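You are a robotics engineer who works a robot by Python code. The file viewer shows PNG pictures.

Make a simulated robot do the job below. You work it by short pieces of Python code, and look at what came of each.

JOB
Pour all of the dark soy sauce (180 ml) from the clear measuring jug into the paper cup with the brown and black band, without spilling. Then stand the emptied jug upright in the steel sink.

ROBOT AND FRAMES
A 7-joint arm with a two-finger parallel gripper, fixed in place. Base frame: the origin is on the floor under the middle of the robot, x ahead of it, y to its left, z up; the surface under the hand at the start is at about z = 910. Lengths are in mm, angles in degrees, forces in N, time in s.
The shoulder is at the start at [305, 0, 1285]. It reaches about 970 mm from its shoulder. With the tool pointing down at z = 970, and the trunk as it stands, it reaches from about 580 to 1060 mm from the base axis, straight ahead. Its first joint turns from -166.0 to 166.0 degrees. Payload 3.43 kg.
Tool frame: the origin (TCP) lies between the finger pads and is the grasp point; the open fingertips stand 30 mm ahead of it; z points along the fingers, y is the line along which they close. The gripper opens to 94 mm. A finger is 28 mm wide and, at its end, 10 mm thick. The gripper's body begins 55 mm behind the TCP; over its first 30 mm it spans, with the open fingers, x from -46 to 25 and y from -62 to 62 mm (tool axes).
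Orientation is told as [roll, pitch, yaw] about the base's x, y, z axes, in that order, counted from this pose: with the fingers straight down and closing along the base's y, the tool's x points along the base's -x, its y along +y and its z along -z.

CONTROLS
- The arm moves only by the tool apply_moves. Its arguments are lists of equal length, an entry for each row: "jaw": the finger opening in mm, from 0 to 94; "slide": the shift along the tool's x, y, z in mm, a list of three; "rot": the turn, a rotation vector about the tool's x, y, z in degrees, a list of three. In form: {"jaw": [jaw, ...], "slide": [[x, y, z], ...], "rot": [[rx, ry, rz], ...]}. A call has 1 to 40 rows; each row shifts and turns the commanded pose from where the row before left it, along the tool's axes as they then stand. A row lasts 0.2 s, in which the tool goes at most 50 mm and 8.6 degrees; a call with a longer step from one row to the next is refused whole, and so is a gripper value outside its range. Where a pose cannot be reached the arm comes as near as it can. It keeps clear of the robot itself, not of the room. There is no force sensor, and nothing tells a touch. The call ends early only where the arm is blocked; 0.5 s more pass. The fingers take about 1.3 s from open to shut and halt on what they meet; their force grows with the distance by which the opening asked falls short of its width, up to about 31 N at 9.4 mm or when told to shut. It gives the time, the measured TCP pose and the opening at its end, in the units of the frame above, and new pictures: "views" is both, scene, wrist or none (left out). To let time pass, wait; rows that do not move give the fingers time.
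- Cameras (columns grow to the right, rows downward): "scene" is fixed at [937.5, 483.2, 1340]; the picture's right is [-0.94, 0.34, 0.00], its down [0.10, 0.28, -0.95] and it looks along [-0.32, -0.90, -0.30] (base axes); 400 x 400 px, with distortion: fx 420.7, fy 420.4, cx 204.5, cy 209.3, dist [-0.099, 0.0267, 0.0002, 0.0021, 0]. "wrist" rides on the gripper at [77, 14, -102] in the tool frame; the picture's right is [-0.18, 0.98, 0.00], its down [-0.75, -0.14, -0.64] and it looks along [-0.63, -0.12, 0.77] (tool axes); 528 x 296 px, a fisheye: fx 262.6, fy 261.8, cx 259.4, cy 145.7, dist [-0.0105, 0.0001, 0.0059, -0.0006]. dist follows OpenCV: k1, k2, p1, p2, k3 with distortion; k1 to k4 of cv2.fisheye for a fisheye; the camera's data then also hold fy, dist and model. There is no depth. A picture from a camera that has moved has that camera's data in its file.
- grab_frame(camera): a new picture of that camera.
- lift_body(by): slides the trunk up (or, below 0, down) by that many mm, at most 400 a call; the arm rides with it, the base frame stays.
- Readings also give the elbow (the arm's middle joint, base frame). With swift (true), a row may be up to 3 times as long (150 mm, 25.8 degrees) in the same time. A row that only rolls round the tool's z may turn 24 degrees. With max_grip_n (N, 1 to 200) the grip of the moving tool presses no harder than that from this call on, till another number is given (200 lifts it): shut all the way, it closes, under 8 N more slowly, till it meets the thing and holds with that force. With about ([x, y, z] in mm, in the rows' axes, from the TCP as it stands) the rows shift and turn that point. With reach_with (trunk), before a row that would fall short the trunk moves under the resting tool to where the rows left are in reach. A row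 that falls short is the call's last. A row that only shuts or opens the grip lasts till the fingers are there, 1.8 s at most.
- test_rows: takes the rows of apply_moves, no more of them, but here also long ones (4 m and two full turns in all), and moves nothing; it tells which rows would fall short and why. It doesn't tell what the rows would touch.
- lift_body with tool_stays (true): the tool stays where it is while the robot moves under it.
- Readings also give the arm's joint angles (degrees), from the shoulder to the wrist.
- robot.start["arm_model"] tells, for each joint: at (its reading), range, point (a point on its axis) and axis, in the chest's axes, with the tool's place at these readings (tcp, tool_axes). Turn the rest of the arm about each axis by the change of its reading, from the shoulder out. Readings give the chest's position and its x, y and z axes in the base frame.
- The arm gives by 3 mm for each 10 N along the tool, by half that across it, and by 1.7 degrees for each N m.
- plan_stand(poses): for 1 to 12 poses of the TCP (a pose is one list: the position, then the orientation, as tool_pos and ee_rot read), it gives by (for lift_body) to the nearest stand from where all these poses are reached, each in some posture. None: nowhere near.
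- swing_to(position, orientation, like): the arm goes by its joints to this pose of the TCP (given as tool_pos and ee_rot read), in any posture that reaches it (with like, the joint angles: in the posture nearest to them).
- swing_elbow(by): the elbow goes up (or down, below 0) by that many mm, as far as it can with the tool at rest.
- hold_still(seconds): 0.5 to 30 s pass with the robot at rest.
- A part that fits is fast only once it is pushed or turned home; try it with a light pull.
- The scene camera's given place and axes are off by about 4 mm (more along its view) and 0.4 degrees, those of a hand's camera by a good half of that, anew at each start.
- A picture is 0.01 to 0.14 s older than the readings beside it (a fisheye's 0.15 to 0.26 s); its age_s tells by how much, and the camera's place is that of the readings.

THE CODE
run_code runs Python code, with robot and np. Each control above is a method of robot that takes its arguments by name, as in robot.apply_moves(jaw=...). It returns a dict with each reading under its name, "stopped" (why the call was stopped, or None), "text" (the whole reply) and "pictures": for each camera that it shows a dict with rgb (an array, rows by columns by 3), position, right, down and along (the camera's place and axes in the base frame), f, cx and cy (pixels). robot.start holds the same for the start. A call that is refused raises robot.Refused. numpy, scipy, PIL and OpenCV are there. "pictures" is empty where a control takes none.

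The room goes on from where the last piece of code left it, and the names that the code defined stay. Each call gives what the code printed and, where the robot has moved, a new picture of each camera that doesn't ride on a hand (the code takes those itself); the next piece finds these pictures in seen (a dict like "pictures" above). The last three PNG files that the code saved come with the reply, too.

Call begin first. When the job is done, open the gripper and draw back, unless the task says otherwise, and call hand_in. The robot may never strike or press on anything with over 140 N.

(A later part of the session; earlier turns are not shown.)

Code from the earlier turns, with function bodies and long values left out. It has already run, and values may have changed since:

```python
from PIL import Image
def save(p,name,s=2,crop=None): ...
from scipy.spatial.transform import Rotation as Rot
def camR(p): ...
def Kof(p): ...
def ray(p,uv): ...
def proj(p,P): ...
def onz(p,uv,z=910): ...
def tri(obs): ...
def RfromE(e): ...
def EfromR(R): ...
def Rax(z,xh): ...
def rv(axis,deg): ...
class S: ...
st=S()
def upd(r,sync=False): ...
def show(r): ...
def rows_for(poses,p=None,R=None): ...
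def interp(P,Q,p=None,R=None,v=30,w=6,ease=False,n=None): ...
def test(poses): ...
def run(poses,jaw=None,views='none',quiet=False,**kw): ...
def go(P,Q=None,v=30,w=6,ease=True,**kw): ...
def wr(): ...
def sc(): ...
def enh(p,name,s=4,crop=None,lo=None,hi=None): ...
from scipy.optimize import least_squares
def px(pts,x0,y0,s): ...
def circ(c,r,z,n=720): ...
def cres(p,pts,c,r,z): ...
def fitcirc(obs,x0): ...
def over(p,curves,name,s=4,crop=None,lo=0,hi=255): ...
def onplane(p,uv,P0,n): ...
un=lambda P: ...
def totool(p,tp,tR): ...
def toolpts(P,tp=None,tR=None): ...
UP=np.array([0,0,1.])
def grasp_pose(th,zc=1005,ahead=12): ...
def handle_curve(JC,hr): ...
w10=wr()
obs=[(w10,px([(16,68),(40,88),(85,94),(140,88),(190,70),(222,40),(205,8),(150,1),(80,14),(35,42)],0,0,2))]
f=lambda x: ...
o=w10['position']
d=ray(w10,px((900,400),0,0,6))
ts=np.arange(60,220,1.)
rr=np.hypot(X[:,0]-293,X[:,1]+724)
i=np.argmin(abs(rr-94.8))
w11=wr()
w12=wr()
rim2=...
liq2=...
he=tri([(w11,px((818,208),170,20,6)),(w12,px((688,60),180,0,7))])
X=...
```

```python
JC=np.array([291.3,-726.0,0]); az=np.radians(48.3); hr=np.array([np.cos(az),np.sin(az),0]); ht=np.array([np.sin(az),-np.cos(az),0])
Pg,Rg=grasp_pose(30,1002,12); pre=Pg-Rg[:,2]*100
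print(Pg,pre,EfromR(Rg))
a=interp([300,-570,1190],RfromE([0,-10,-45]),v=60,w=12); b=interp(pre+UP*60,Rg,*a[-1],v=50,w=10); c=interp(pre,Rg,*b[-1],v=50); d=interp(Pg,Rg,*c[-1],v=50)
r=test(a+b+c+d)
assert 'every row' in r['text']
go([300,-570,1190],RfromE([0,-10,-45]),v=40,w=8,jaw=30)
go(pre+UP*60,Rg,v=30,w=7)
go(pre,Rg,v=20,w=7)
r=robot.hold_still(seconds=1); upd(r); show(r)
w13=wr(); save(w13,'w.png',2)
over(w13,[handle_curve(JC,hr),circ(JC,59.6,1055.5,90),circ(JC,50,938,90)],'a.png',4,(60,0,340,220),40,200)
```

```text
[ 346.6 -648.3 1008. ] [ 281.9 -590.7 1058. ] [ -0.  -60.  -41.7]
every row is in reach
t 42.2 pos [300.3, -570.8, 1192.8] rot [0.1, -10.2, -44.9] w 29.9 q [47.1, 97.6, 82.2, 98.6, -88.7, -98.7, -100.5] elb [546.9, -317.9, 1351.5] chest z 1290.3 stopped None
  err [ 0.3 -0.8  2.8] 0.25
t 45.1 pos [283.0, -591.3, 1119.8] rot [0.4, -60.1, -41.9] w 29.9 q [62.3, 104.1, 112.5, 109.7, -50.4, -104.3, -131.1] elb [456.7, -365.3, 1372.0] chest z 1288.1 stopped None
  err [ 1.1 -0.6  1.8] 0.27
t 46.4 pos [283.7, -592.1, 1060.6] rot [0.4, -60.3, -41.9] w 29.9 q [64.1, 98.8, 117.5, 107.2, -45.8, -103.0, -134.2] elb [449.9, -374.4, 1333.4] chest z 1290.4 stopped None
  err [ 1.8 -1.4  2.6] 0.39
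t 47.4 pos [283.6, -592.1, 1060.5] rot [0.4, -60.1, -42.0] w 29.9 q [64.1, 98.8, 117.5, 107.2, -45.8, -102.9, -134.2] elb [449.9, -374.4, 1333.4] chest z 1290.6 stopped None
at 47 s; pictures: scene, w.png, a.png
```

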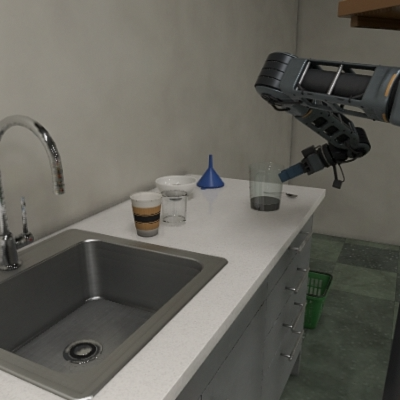

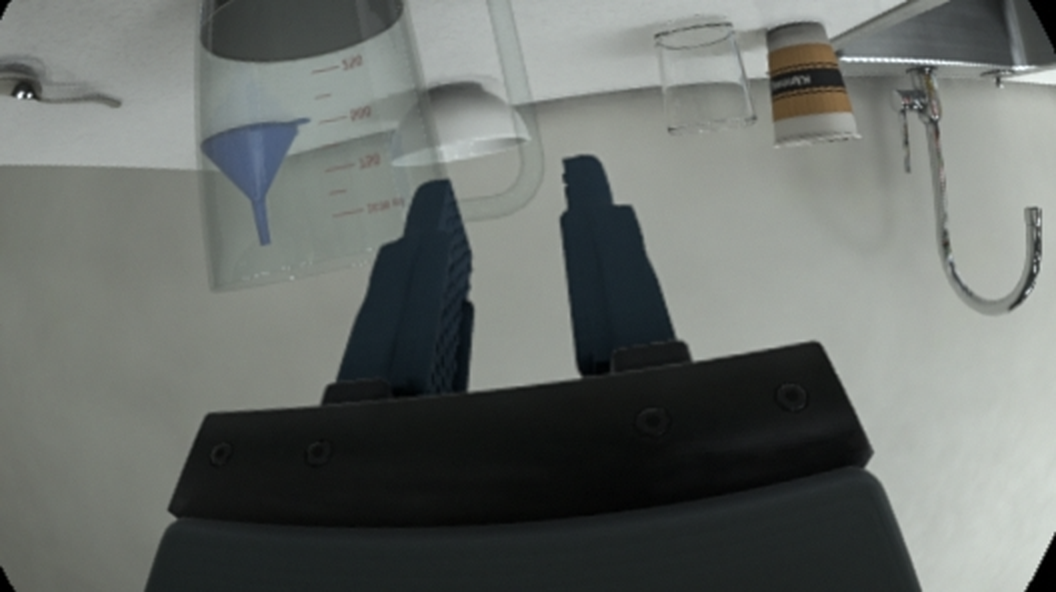

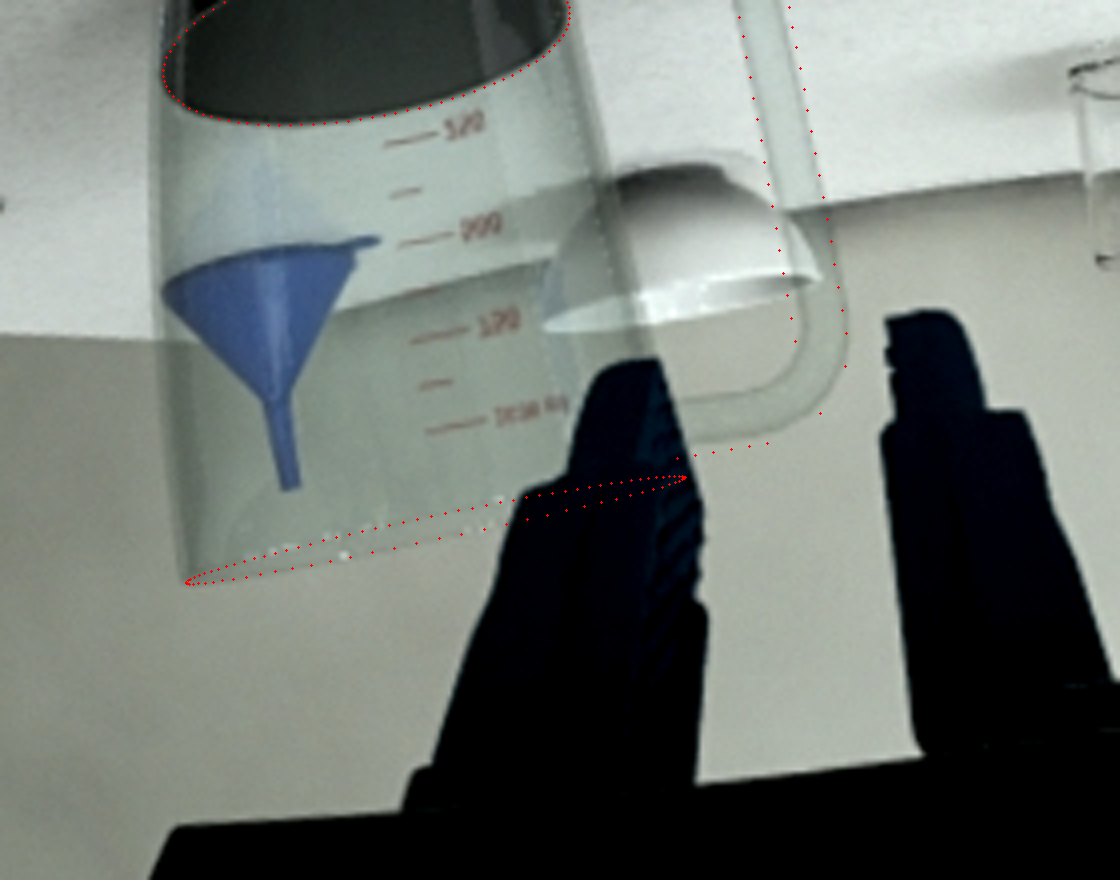

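```python
off=st.mp-st.p; print(off)
go(Pg-Rg[:,2]*52-off,Rg,v=15)
r=robot.hold_still(seconds=0.7); upd(r); show(r)
w14=wr(); save(w14,'w.png',2)
over(w14,[handle_curve(JC,hr),circ(JC,59.6,1055.5,90),circ(JC,50,938,90)],'a.png',4,(60,0,340,220),40,200)
print('handle in tool',st.mR.T@(JC+hr*94.8+UP*1002-st.mp))
```

```text
[ 1.7 -1.4  2.5]
t 48.6 pos [313.3, -616.4, 1033.7] rot [0.5, -60.1, -42.0] w 29.9 q [62.4, 97.5, 120.1, 103.2, -42.9, -97.9, -132.4] elb [458.5, -371.8, 1320.1] chest z 1286.9 stopped None
  err [2.  0.5 2.2] 0.3
t 49.3 pos [312.9, -616.2, 1033.7] rot [0.4, -60.1, -42.0] w 29.9 q [62.4, 97.5, 120.1, 103.2, -42.9, -97.9, -132.4] elb [458.5, -371.8, 1320.1] chest z 1286.9 stopped None
handle in tool [-0.9 -1.7 65.1]
at 49 s; pictures: scene, w.png, a.png
```

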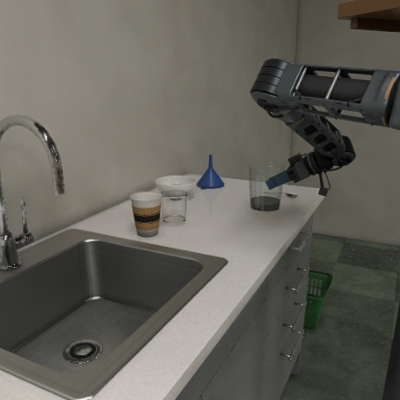

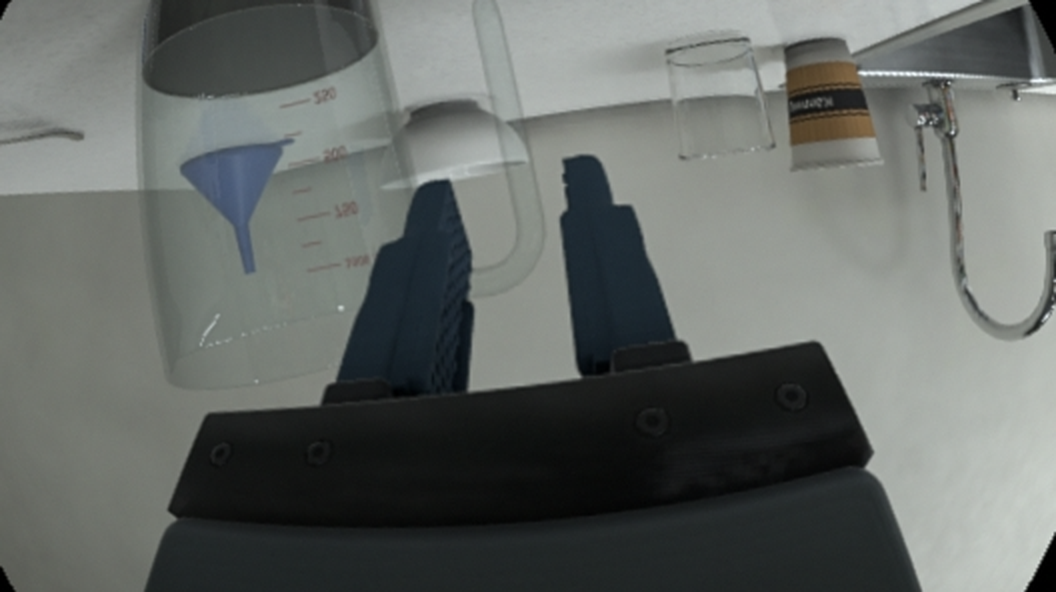

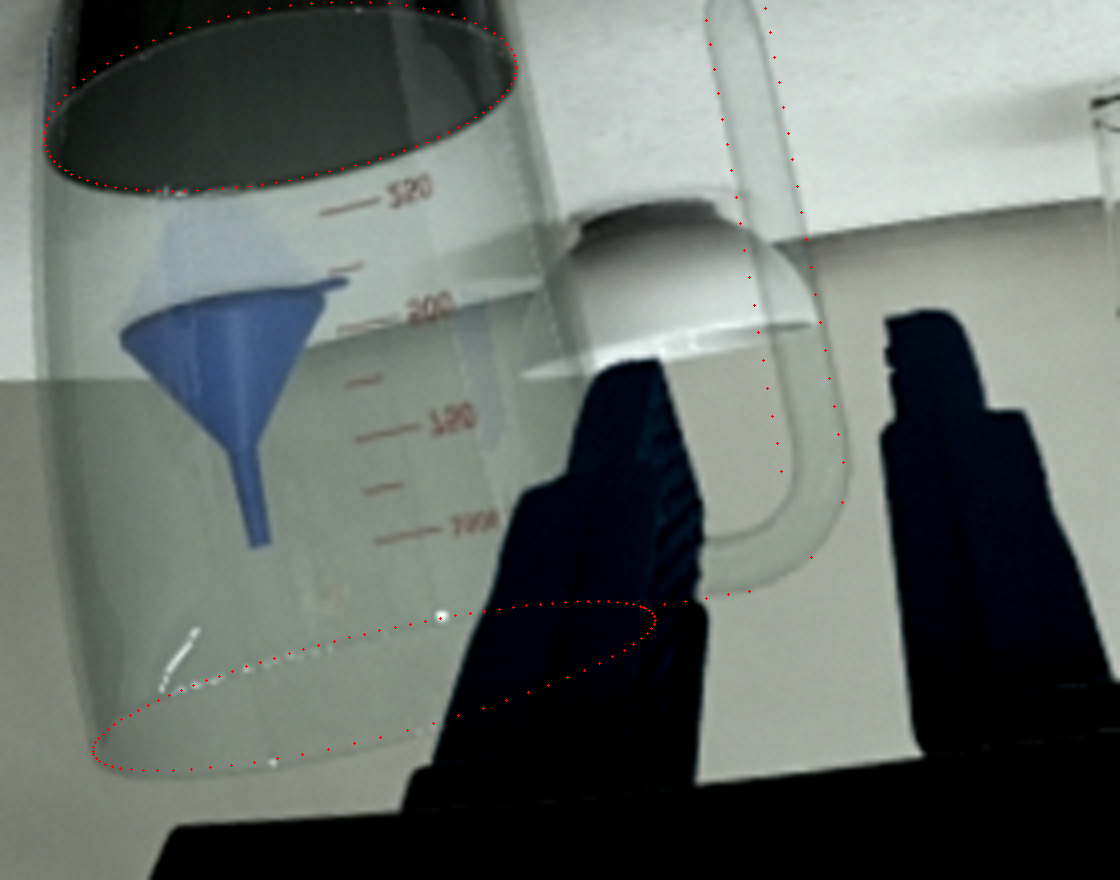

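```python
Rerr=st.mR@st.R.T
Rg2=rv(-ht,2.0)@Rg
H=JC+hr*95.7+UP*1002; Pg2=H-Rg2[:,2]*11
off=st.mp-st.p
go(Pg2-Rg2[:,2]*45-off,Rerr.T@Rg2,v=10)
go(Pg2-off,Rerr.T@Rg2,v=10)
r=robot.hold_still(seconds=0.7); upd(r); show(r)
w15=wr(); save(w15,'w.png',2)
over(w15,[handle_curve(JC,hr),circ(JC,59.6,1055.5,90),circ(JC,50,938,90)],'a.png',4,(20,0,340,240),20,200)
print('handle in tool',st.mR.T@(H-st.mp))
save(sc(),'c.png',8,(210,120,350,240))
```

```text
t 50.2 pos [319.3, -621.5, 1027.7] rot [-4.3, -59.8, -37.7] w 29.9 q [61.4, 96.6, 120.1, 102.7, -40.8, -96.3, -133.7] elb [469.3, -367.8, 1313.6] chest z 1286.9 stopped None
  err [ 1.5  0.8 -0.1] 0.33
t 52.0 pos [346.9, -649.9, 1006.3] rot [-4.3, -59.8, -37.8] w 29.9 q [60.7, 94.6, 122.1, 96.5, -38.2, -90.8, -131.3] elb [474.9, -367.5, 1302.8] chest z 1288.6 stopped None
  err [ 0.5 -1.1  1. ] 0.23
t 52.7 pos [346.7, -649.9, 1006.6] rot [-4.4, -59.9, -37.8] w 29.9 q [60.7, 94.6, 122.1, 96.5, -38.2, -90.8, -131.4] elb [474.9, -367.5, 1302.8] chest z 1288.6 stopped None
handle in tool [-0.7  2.2 10.3]
at 53 s; pictures: scene, w.png, a.png, c.png
```

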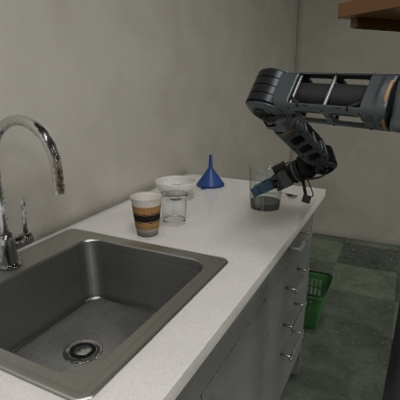

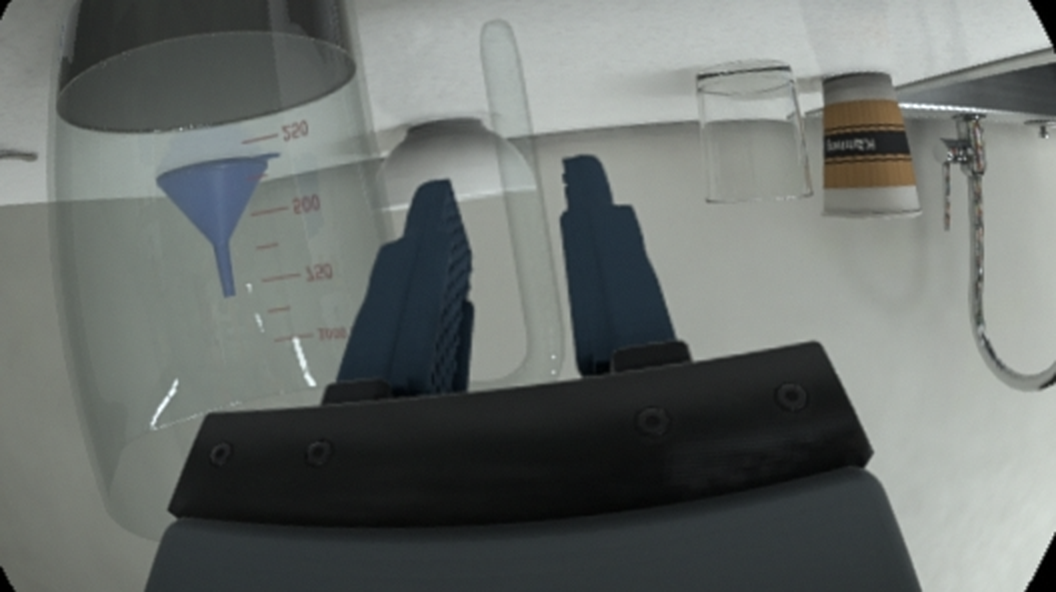

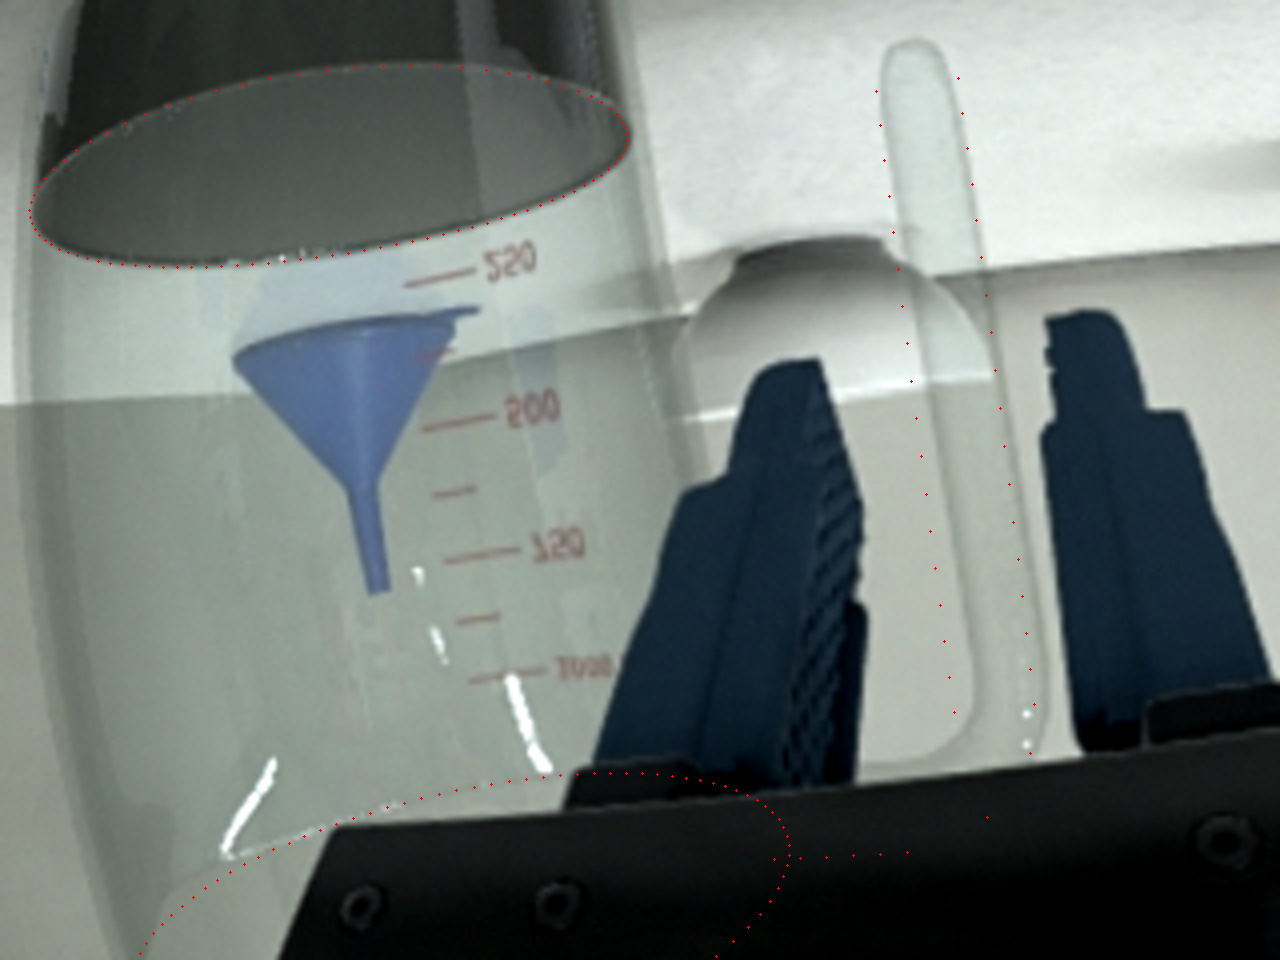

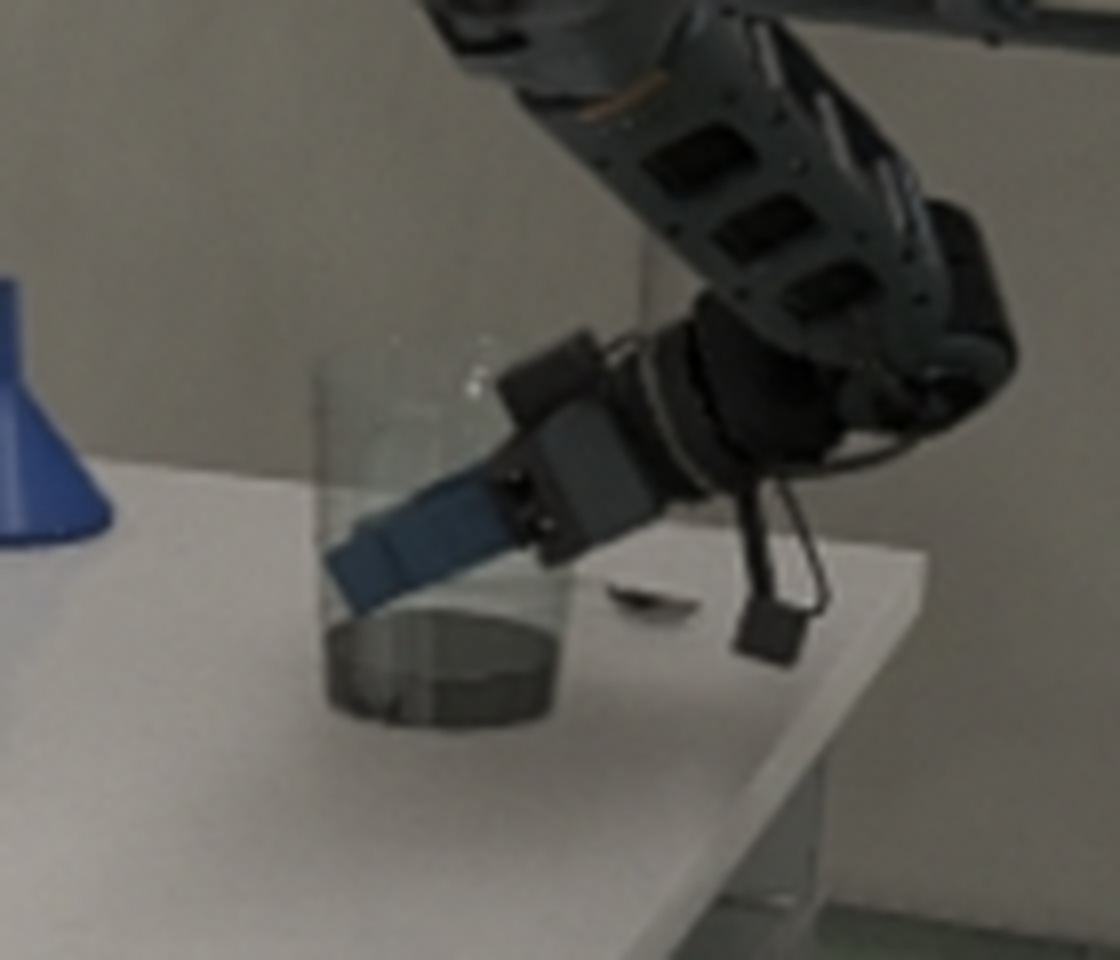

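```python
go(st.p+st.R[:,1]*2.4,v=5)
def stay(n): return [(st.p.copy(),st.R.copy())]*n
def jaw_ramp(vals,**kw):
    r=robot.apply_moves(jaw=[float(v) for v in vals],slide=[[0,0,0]]*len(vals),rot=[[0,0,0]]*len(vals),views='none',**kw); st.jaw=float(vals[-1]); upd(r); show(r); return r
jaw_ramp([22,17,13,9,5,0,0,0])
r=robot.hold_still(seconds=1); upd(r); show(r)
w16=wr(); 
over(w16,[handle_curve(JC,hr),circ(JC,59.6,1055.5,90),circ(JC,50,938,90)],'a.png',4,(20,0,340,280),20,200)
Tg=(st.mp.copy(),st.mR.copy())
```

```text
t 53.5 pos [348.8, -648.4, 1007.0] rot [-4.4, -59.9, -37.7] w 29.9 q [60.3, 94.6, 122.1, 97.1, -38.1, -91.0, -131.5] elb [475.9, -368.3, 1298.4] chest z 1288.6 stopped None
  err [ 0.8 -1.4  1.8] 0.25
t 55.8 pos [348.6, -648.7, 1007.3] rot [-4.2, -59.9, -37.7] w 12.9 q [60.4, 94.6, 122.0, 96.9, -38.1, -91.2, -131.4] elb [475.9, -368.3, 1298.4] chest z 1288.6 stopped None
t 56.8 pos [348.6, -648.7, 1007.3] rot [-4.2, -60.0, -37.9] w 12.9 q [60.4, 94.6, 122.0, 96.9, -38.0, -91.2, -131.4] elb [474.7, -365.0, 1300.7] chest z 1288.6 stopped None
at 57 s; pictures: scene, a.png
```

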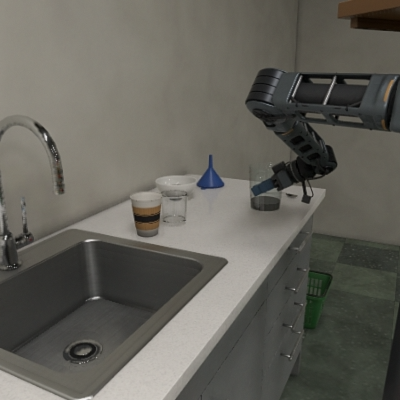

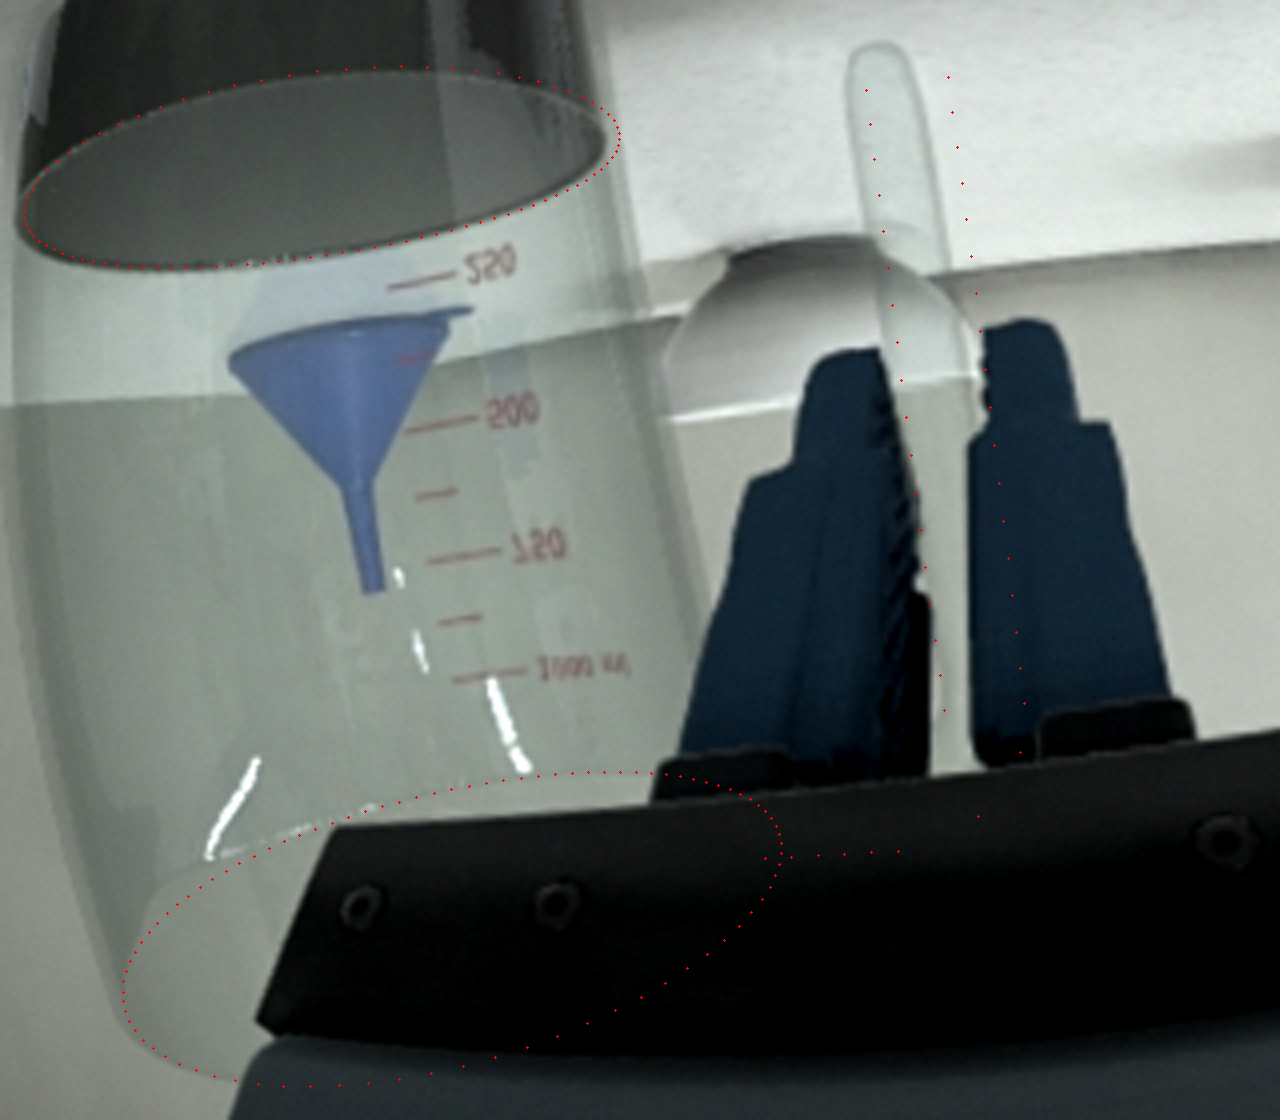

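```python
JC2=JC-hr*2.2
def jug_world(JC=JC2):
    return [circ(JC,59.6,1055.5,90),circ(JC,50.5,912,60),circ(JC,50,938,60),np.array([JC-hr*70.6+UP*1056]),np.array([JC+hr*94+UP*941])]
jug_tool=[(C-Tg[0])@Tg[1] for C in jug_world()]
def jug_now(): return [toolpts(C) for C in jug_tool]
go(st.p+UP*25,v=6)
r=robot.hold_still(seconds=1); upd(r); show(r)
w17=wr(); over(w17,jug_now(),'a.png',4,(0,0,340,290),20,200)
r=robot.hold_still(seconds=4); upd(r); show(r)
w18=wr()
d=np.abs(w18['rgb'].astype(float)-w17['rgb']).mean(2); 
Image.fromarray(np.clip(d*8,0,255).astype(np.uint8)).resize((1056,592)).save('b.png')
save(sc(),'c.png',8,(210,120,350,240))
```

```text
t 58.7 pos [349.3, -646.9, 1030.8] rot [-4.0, -59.7, -38.1] w 12.9 q [59.6, 97.5, 120.9, 98.8, -40.4, -91.3, -130.5] elb [480.1, -365.9, 1323.2] chest z 1287.1 stopped None
  err [1.3 0.1 0.6] 0.29
t 59.7 pos [349.5, -646.9, 1030.7] rot [-4.0, -59.7, -38.0] w 12.9 q [59.7, 97.4, 120.9, 98.8, -40.4, -91.3, -130.5] elb [480.1, -365.9, 1323.2] chest z 1286.9 stopped None
t 63.7 pos [349.6, -646.9, 1030.6] rot [-4.0, -59.7, -38.0] w 13.0 q [59.7, 97.4, 120.9, 98.8, -40.4, -91.3, -130.5] elb [480.1, -365.9, 1323.2] chest z 1286.9 stopped None
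at 64 s; pictures: scene, a.png, b.png, c.png
```

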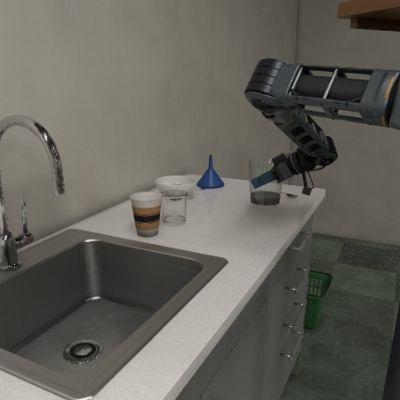

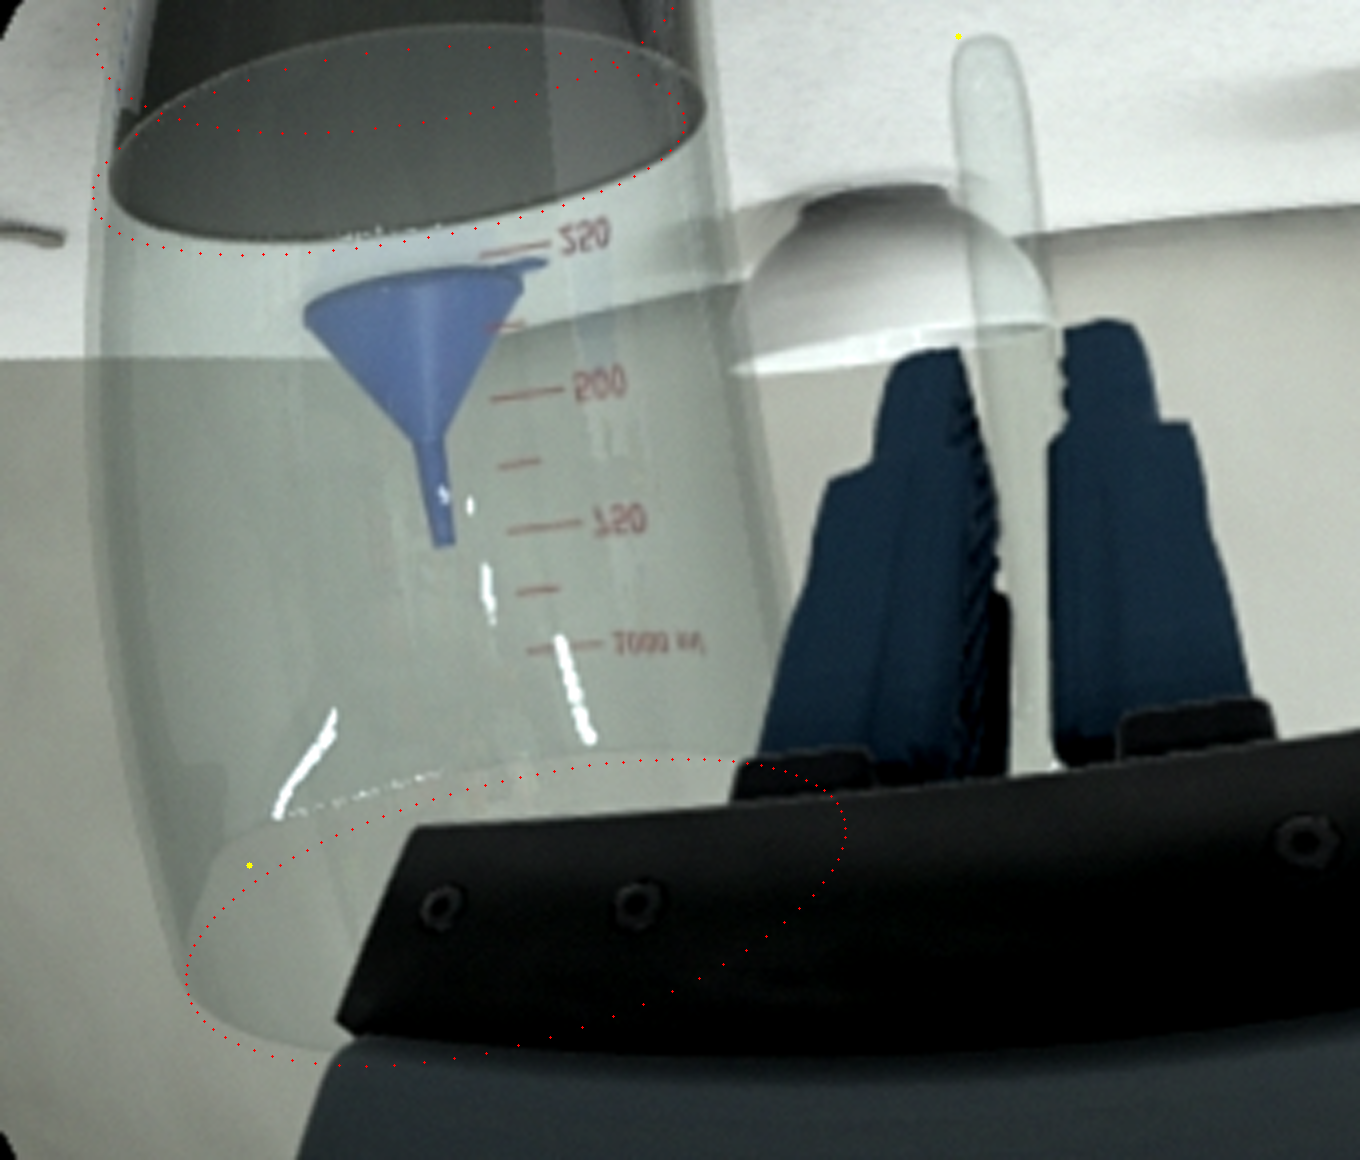

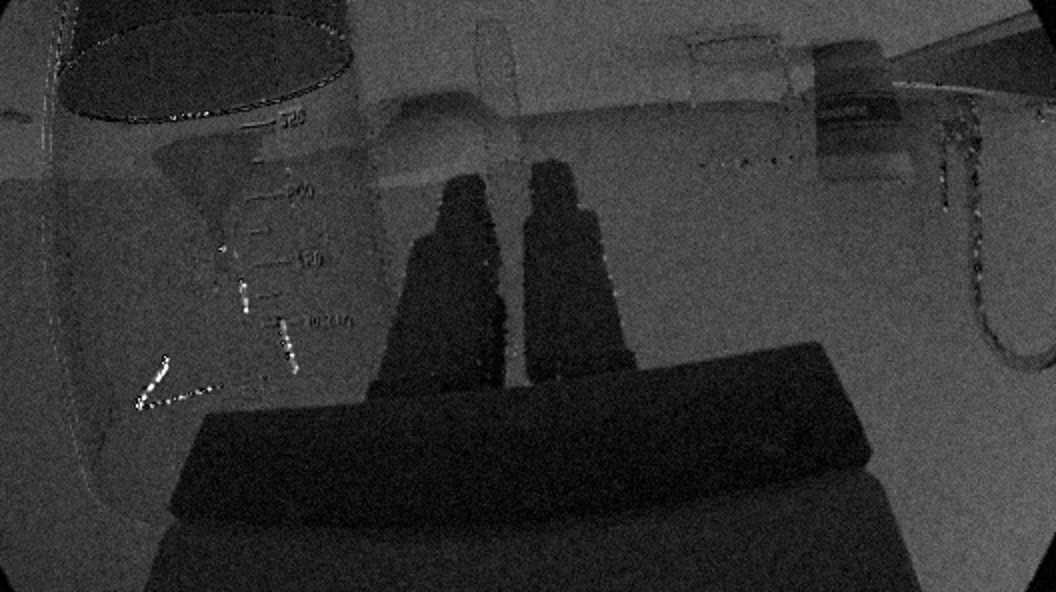

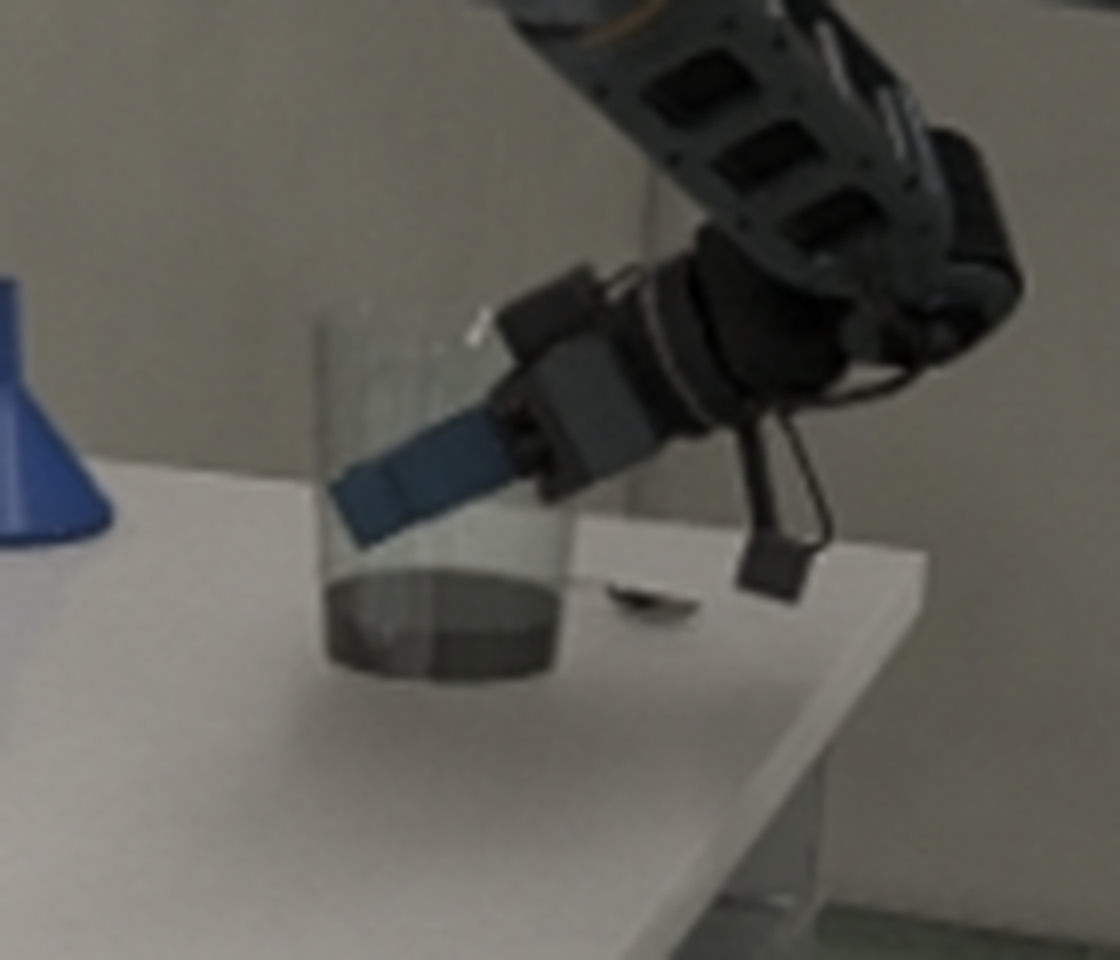

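```python
# jug frame: origin bottom centre, x to spout, z up
RJ0=np.c_[-hr,np.cross(UP,-hr),UP]; PJ0=JC2+UP*911.5
J_R0=Tg[1].T@RJ0; J_p0=Tg[1].T@(PJ0-Tg[0])      # jug in tool, at grasp
SP=np.array([70.6,0,144.5])
def wall_r(z): return 51.3+(59.5-51.3)*z/144
def hitwall(p,uv,far=True):
    o=RJ0.T@(p['position']-PJ0); d=RJ0.T@ray(p,uv); ts=np.arange(50,320,.1); X=o+ts[:,None]*d
    ins=np.hypot(X[:,0],X[:,1])<wall_r(X[:,2]); return X[np.where(ins)[0][-1 if far else 0]]
marks=np.array([hitwall(w16,q) for q in px([(388,288),(405,432),(428,562),(452,682),(455,273),(477,417),(500,550),(525,672)],20,0,4)]); print(marks)
hend=RJ0.T@(onplane(w16,px((878,42),20,0,4),JC2,ht)-PJ0); print(hend)
feat=np.vstack([marks,hend]); GP=RJ0.T@(JC2+hr*95.7+UP*1002-PJ0)
wtool=totool(w16,*Tg)
def inhand(x):
    D=Rot.from_rotvec(np.radians(x[:3])).as_matrix()
    return J_p0+J_R0@(GP-D@GP+x[3:6]), J_R0@D
def fit_inhand(uv,idx=None):
    F=feat if idx is None else feat[idx]
    def f(x):
        p,R=inhand(x); return np.r_[(proj(wtool,F@R.T+p)-uv).ravel(),x[3:6]*0.5,x[:3]*0.05]
    r=least_squares(f,np.zeros(6)); return r.x,np.abs(r.fun).max()
x17,e=fit_inhand(px([(478,256),(490,399),(507,531),(527,652),(550,243),(563,389),(581,522),(603,643),(990,33)],0,0,4)); print(x17,e)
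st.Jp,st.JR=inhand(np.zeros(6))
def tool_for(Pj,Rj,pt=np.zeros(3)):
    # tool pose that puts jug point pt at Pj with jug orientation Rj
    R=Rj@st.JR.T; return Pj-R@(st.Jp+st.JR@pt),R
def RJ(psi,al): return rv(UP,psi)@rv([0,1,0],al)
CUP=np.array([716.3,-624.6,1023.])
def pour_pose(psi,al,back=15,h=20,side=0):
    f=np.array([np.cos(np.radians(psi)),np.sin(np.radians(psi)),0])
    return tool_for(CUP-f*back+UP*h+np.cross(UP,f)*side,RJ(psi,al),SP)
def chain(wps,v=30,w=6,ease=False):
    out=[];p,R=st.p,st.R
    for P,Q in wps:
        out+=interp(P,Q,p,R,v=v,w=w,ease=ease); p,R=out[-1]
    return out
for psi in(-90,-105,-120,-135):
    wps=[(st.p+UP*100,st.R),tool_for(np.array([480,-580,1040.]),RJ(-125,0)),pour_pose(psi,0,90,140),pour_pose(psi,30,45,80)]+[pour_pose(psi,a) for a in (55,70,85,100,115)]
    print(psi,[ (np.round(P),np.round(P-205*Q[:,2])) for P,Q in (wps[2],wps[4],wps[-1])]); test(chain(wps,v=100,w=15))
```

```text
[[ 20.3  49.2  34.9]
 [ 21.1  50.8  65.6]
 [ 21.5  52.3  93.5]
 [ 22.3  53.7 120.1]
 [  5.3  53.   34.9]
 [  4.9  54.8  65.4]
 [  5.1  56.3  93.5]
 [  5.5  57.9 120.2]]
[-93.9  -0.   26.8]
[-0.7  2.7 -0.  -1.3  0.3 -0.3] 0.6602342957043928
-90 [(array([ 708., -366., 1114.]), array([ 530., -363., 1217.])), (array([ 708., -473., 1153.]), array([ 530., -555., 1214.])), (array([ 708., -637., 1216.]), array([ 530., -731., 1176.]))]
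would fall short: row 17 (row 17: joint 3 at its end (1 is at the shoulder); short by 8.0 mm and 3.0 degrees; the last pose is in reach with the trunk moved by -100.0 mm; with reach_with the robot looks for a place from which the rows are in reach)
-105 [(array([ 775., -373., 1114.]), array([ 604., -323., 1217.])), (array([ 747., -476., 1153.]), array([ 554., -509., 1214.])), (array([ 705., -634., 1216.]), array([ 509., -679., 1176.]))]
every row is in reach
-120 [(array([ 838., -396., 1114.]), array([ 686., -305., 1217.])), (array([ 785., -489., 1153.]), array([ 590., -471., 1214.])), (array([ 703., -631., 1216.]), array([ 502., -623., 1176.]))]
every row is in reach
-135 [(array([ 893., -436., 1114.]), array([ 770., -308., 1217.])), (array([ 817., -511., 1153.]), array([ 634., -444., 1214.])), (array([ 702., -627., 1216.]), array([ 510., -568., 1176.]))]
every row is in reach
at 64 s; pictures: scene
```

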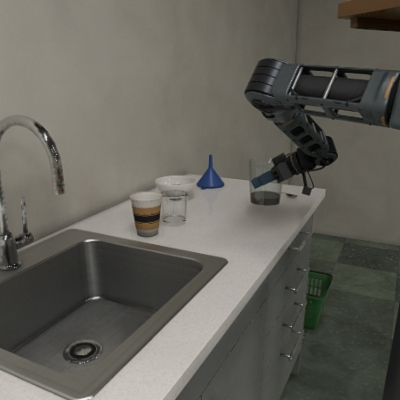

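```python
PSI=-115
def jug_cloud():
    P=[circ([0,0],wall_r(z),z,36) for z in np.linspace(0,144,13)]
    P+=[np.array([[59+11.6*t,0,118+26.5*t] for t in np.linspace(0,1,6)]),np.array([[-r,y,z] for r in (90,101) for y in(-11,11) for z in np.linspace(28,137,8)])]
    return np.vstack(P)
JCL=jug_cloud()
HAND=np.array([[x,y,z] for x in(-46,25) for y in(-48,0,48) for z in(-55,-85,-115)]+[[x,y,z] for x in(65,100) for y in(-5,35) for z in(-95,-135)]+[[x,y,z] for x in(-14,14) for y in(-22,22) for z in(30,0,-30)]+[[55*np.cos(a),55*np.sin(a),z] for a in np.arange(0,6.28,.785) for z in(-150,-205,-255)],float)
TAP=np.array([[938.8,-375.3,z] for z in range(1110,1200,10)]+[[1007-68*np.cos(a),-443+68*np.cos(a),1170+92*np.sin(a)] for a in np.linspace(0,np.pi,15)]+[[1075,-511,z] for z in range(910,1180,15)])
def dcyl(X,c,r,top):
    dr=np.maximum(np.hypot(X[:,0]-c[0],X[:,1]-c[1])-r,0); dz=np.maximum(X[:,2]-top,0); return np.hypot(dr,dz).min()
def clear(poses):
    o=[]
    for P,Q in poses:
        X=np.vstack([(JCL@st.JR.T+st.Jp),HAND])@Q.T+P
        o.append([dcyl(X,CUP,46,1024),dcyl(X,[619,-692],40,1004),np.linalg.norm(X[:,None]-TAP[None],axis=2).min()-12,X[:,2].min()-912])
    print('min clearance cup, glass, tap, counter',np.min(o,0)); return np.array(o)
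from scipy.interpolate import CubicSpline
A=(st.p+UP*100,st.R)
B=tool_for(np.array([520,-570,1060.]),RJ(-120,8))
C=pour_pose(PSI,35,40,95)
clear(chain([A,B,C,pour_pose(PSI,52,15,25)])); print(A[0],B[0],C[0])
run(interp(*A,v=15,ease=True))
run(interp(*B,v=20,w=3,ease=True))
run(interp(*C,v=16,w=2.5,ease=True))
r=robot.hold_still(seconds=2); upd(r); show(r)
def jug_curves(Jp=None,JR=None):
    Jp=st.Jp if Jp is None else Jp; JR=st.JR if JR is None else JR
    return [toolpts(C@JR.T+Jp) for C in (circ([0,0],59.6,144,90),circ([0,0],51,0,60),SP[None],feat[:3],feat[3:6],feat[6:])]
w19=wr(); over(w19,jug_curves()+[circ(CUP,45.6,1022.5,90)],'a.png',4,(0,0,340,296),10,200)
s19=sc(); save(s19,'c.png',6,(70,90,250,250))
```

```text
min clearance cup, glass, tap, counter [ 13.3  71.7 100.   47.4]
[ 348.  -647.  1130.2] [ 554.4 -493.2 1168.5] [ 795.6 -434.2 1174.8]
t 66.1 pos [347.9, -647.2, 1131.5] rot [-4.1, -59.7, -38.0] w 13.0 q [56.7, 106.0, 113.9, 102.9, -47.6, -93.0, -125.2] elb [489.7, -346.6, 1385.7] chest z 1288.9 stopped None
  err [-0.1 -0.2  1.3] 0.27
t 70.7 pos [555.1, -493.8, 1169.3] rot [12.2, -59.6, -40.3] w 13.0 q [25.1, 111.3, 108.1, 124.7, -47.8, -98.6, -120.0] elb [634.0, -193.5, 1426.5] chest z 1289.0 stopped None
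  err [ 0.7 -0.6  0.8] 0.27
t 76.5 pos [796.6, -434.8, 1178.5] rot [52.2, -46.8, -68.0] w 12.9 q [7.0, 107.2, 109.1, 108.1, -38.9, -90.9, -79.2] elb [681.4, -83.2, 1400.8] chest z 1290.3 stopped None
  err [ 1.  -0.6  3.7] 0.2
t 78.5 pos [796.8, -434.7, 1178.5] rot [52.1, -46.9, -68.0] w 12.9 q [6.9, 107.2, 109.1, 108.0, -38.9, -90.9, -79.2] elb [681.4, -83.2, 1400.8] chest z 1290.3 stopped None
at 79 s; pictures: scene, a.png, c.png
```

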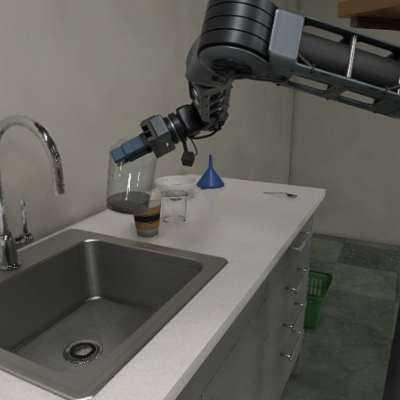

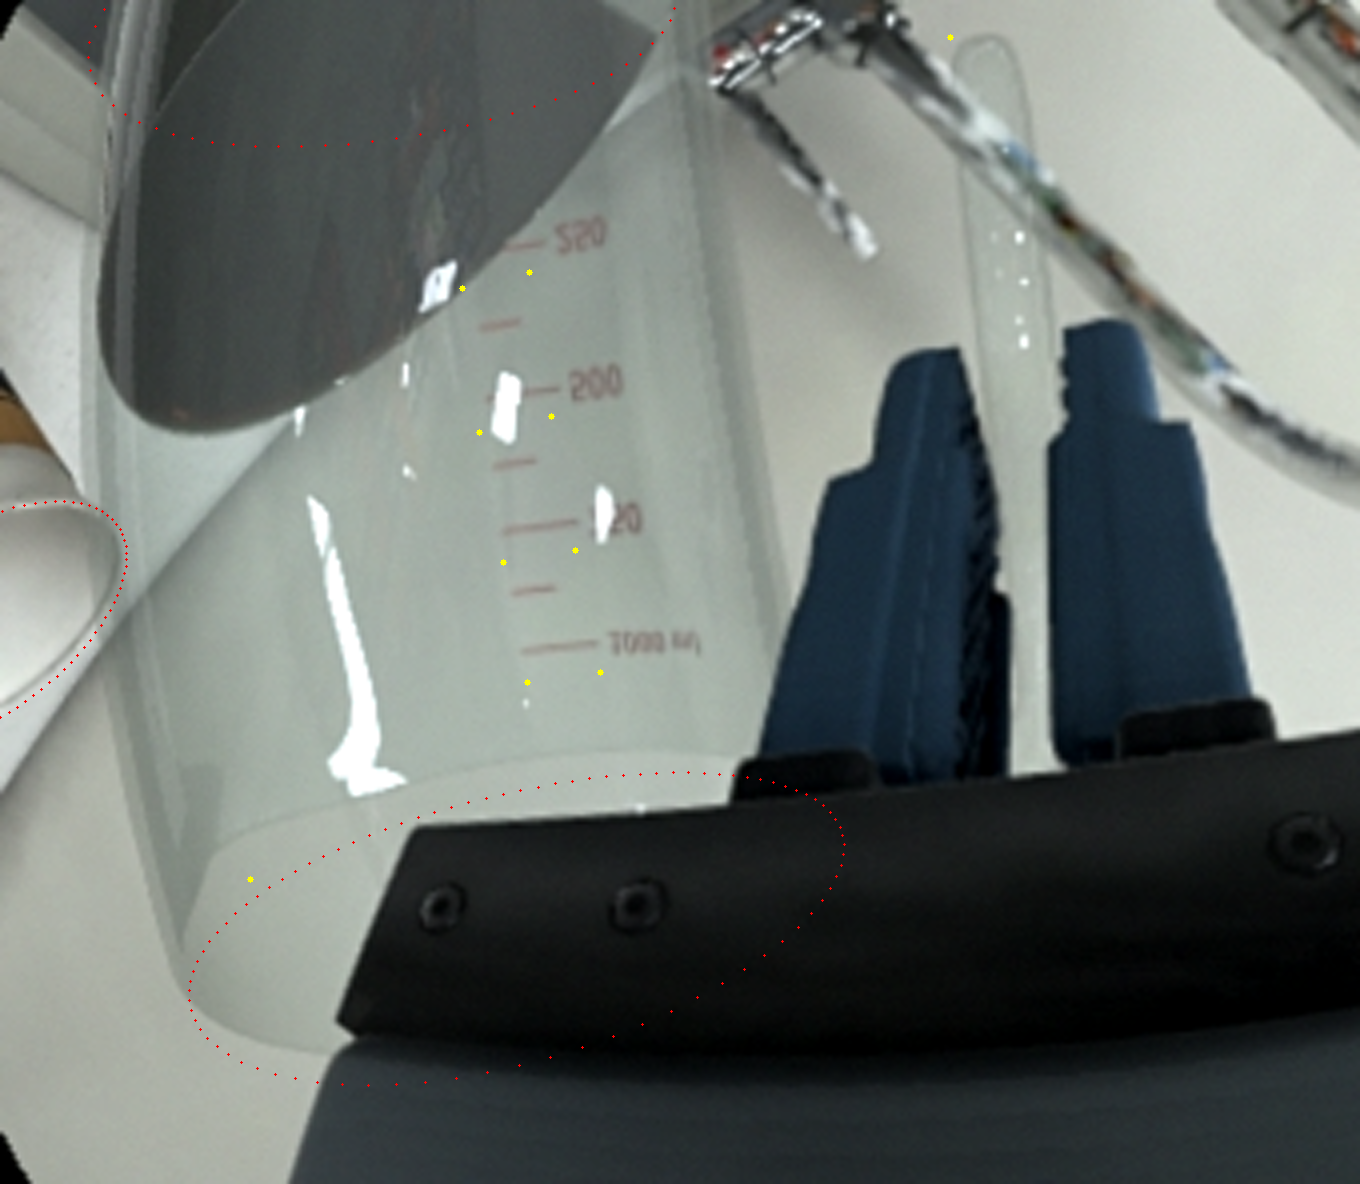

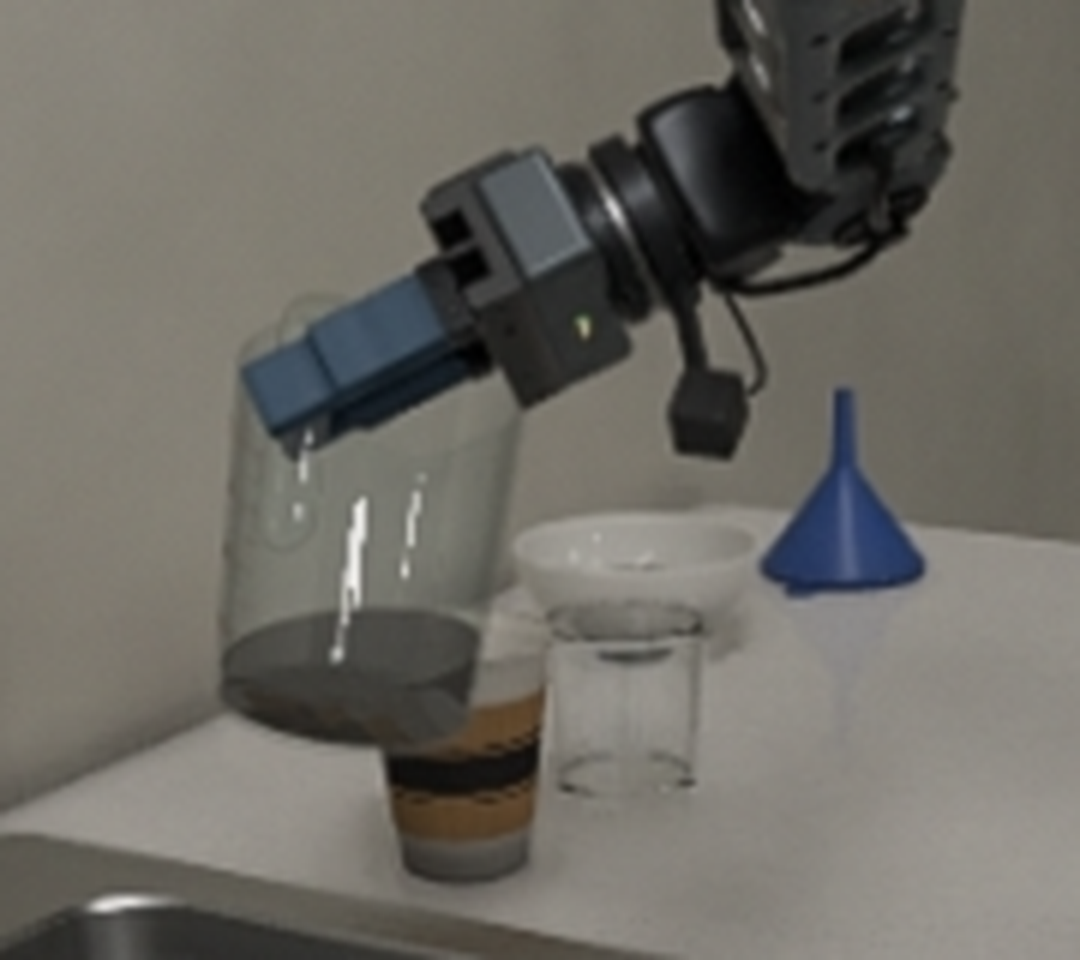

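```python
x19,e=fit_inhand(px([(503,531),(521,652),(545,243),(559,389),(578,522),(599,643),(987,34)],0,0,4),[2,3,4,5,6,7,8]); print(x19,e)
st.Jp,st.JR=inhand(x19)
def jugstate():
    R=st.mR@st.JR; tip=st.mp+st.mR@(st.Jp+st.JR@SP); z=R[:,2]
    print('tilt %.1f toward %.1f; spout az %.1f; tip-cup'%(np.degrees(np.arccos(z[2])),np.degrees(np.arctan2(z[1],z[0])),np.degrees(np.arctan2(R[1,1],R[0,1]))-90),tip-CUP)
jugstate()
off=st.mp-st.p
D=pour_pose(PSI,52,15,32); D=(D[0]-off,D[1]); 
ps=interp(*D,v=12,w=1.8,ease=True); clear(ps)
run(ps)
r=robot.hold_still(seconds=2); upd(r); show(r); jugstate()
w20=wr(); over(w20,jug_curves()+[circ(CUP,45.6,1022.5,90)],'a.png',4,(0,0,340,296),10,200)
s20=sc(); 
def shifted(p):
    q=dict(p); q['cx']=p['cx']+1.6; q['cy']=p['cy']-1.3; return q
over(shifted(s20),jug_curves()[:3]+[circ(CUP,45.6,1022.5,40)],'c.png',8,(80,120,210,250),0,200)
```

```text
[-0.6  2.9 -0.2 -0.8  0.2 -0.3] 0.5841776390077484
tilt 37.6 toward -113.9; spout az -114.8; tip-cup [19.6 38.6 91.4]
min clearance cup, glass, tap, counter [ 16.3 102.5  98.7  65.6]
t 82.3 pos [774.4, -477.8, 1156.5] rot [65.9, -36.5, -77.3] w 12.9 q [18.7, 105.9, 116.0, 100.3, -39.1, -97.6, -71.9] elb [666.8, -157.9, 1383.9] chest z 1289.0 stopped None
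  err [1.2 0.4 2.6] 0.27
t 84.3 pos [773.7, -477.8, 1156.2] rot [65.9, -36.5, -77.3] w 12.9 q [18.6, 106.0, 116.0, 100.5, -39.1, -97.7, -71.9] elb [664.9, -157.7, 1385.1] chest z 1289.0 stopped None
tilt 52.2 toward -114.8; spout az -114.8; tip-cup [ 6.2 14.6 30.3]
at 84 s; pictures: scene, a.png, c.png
```

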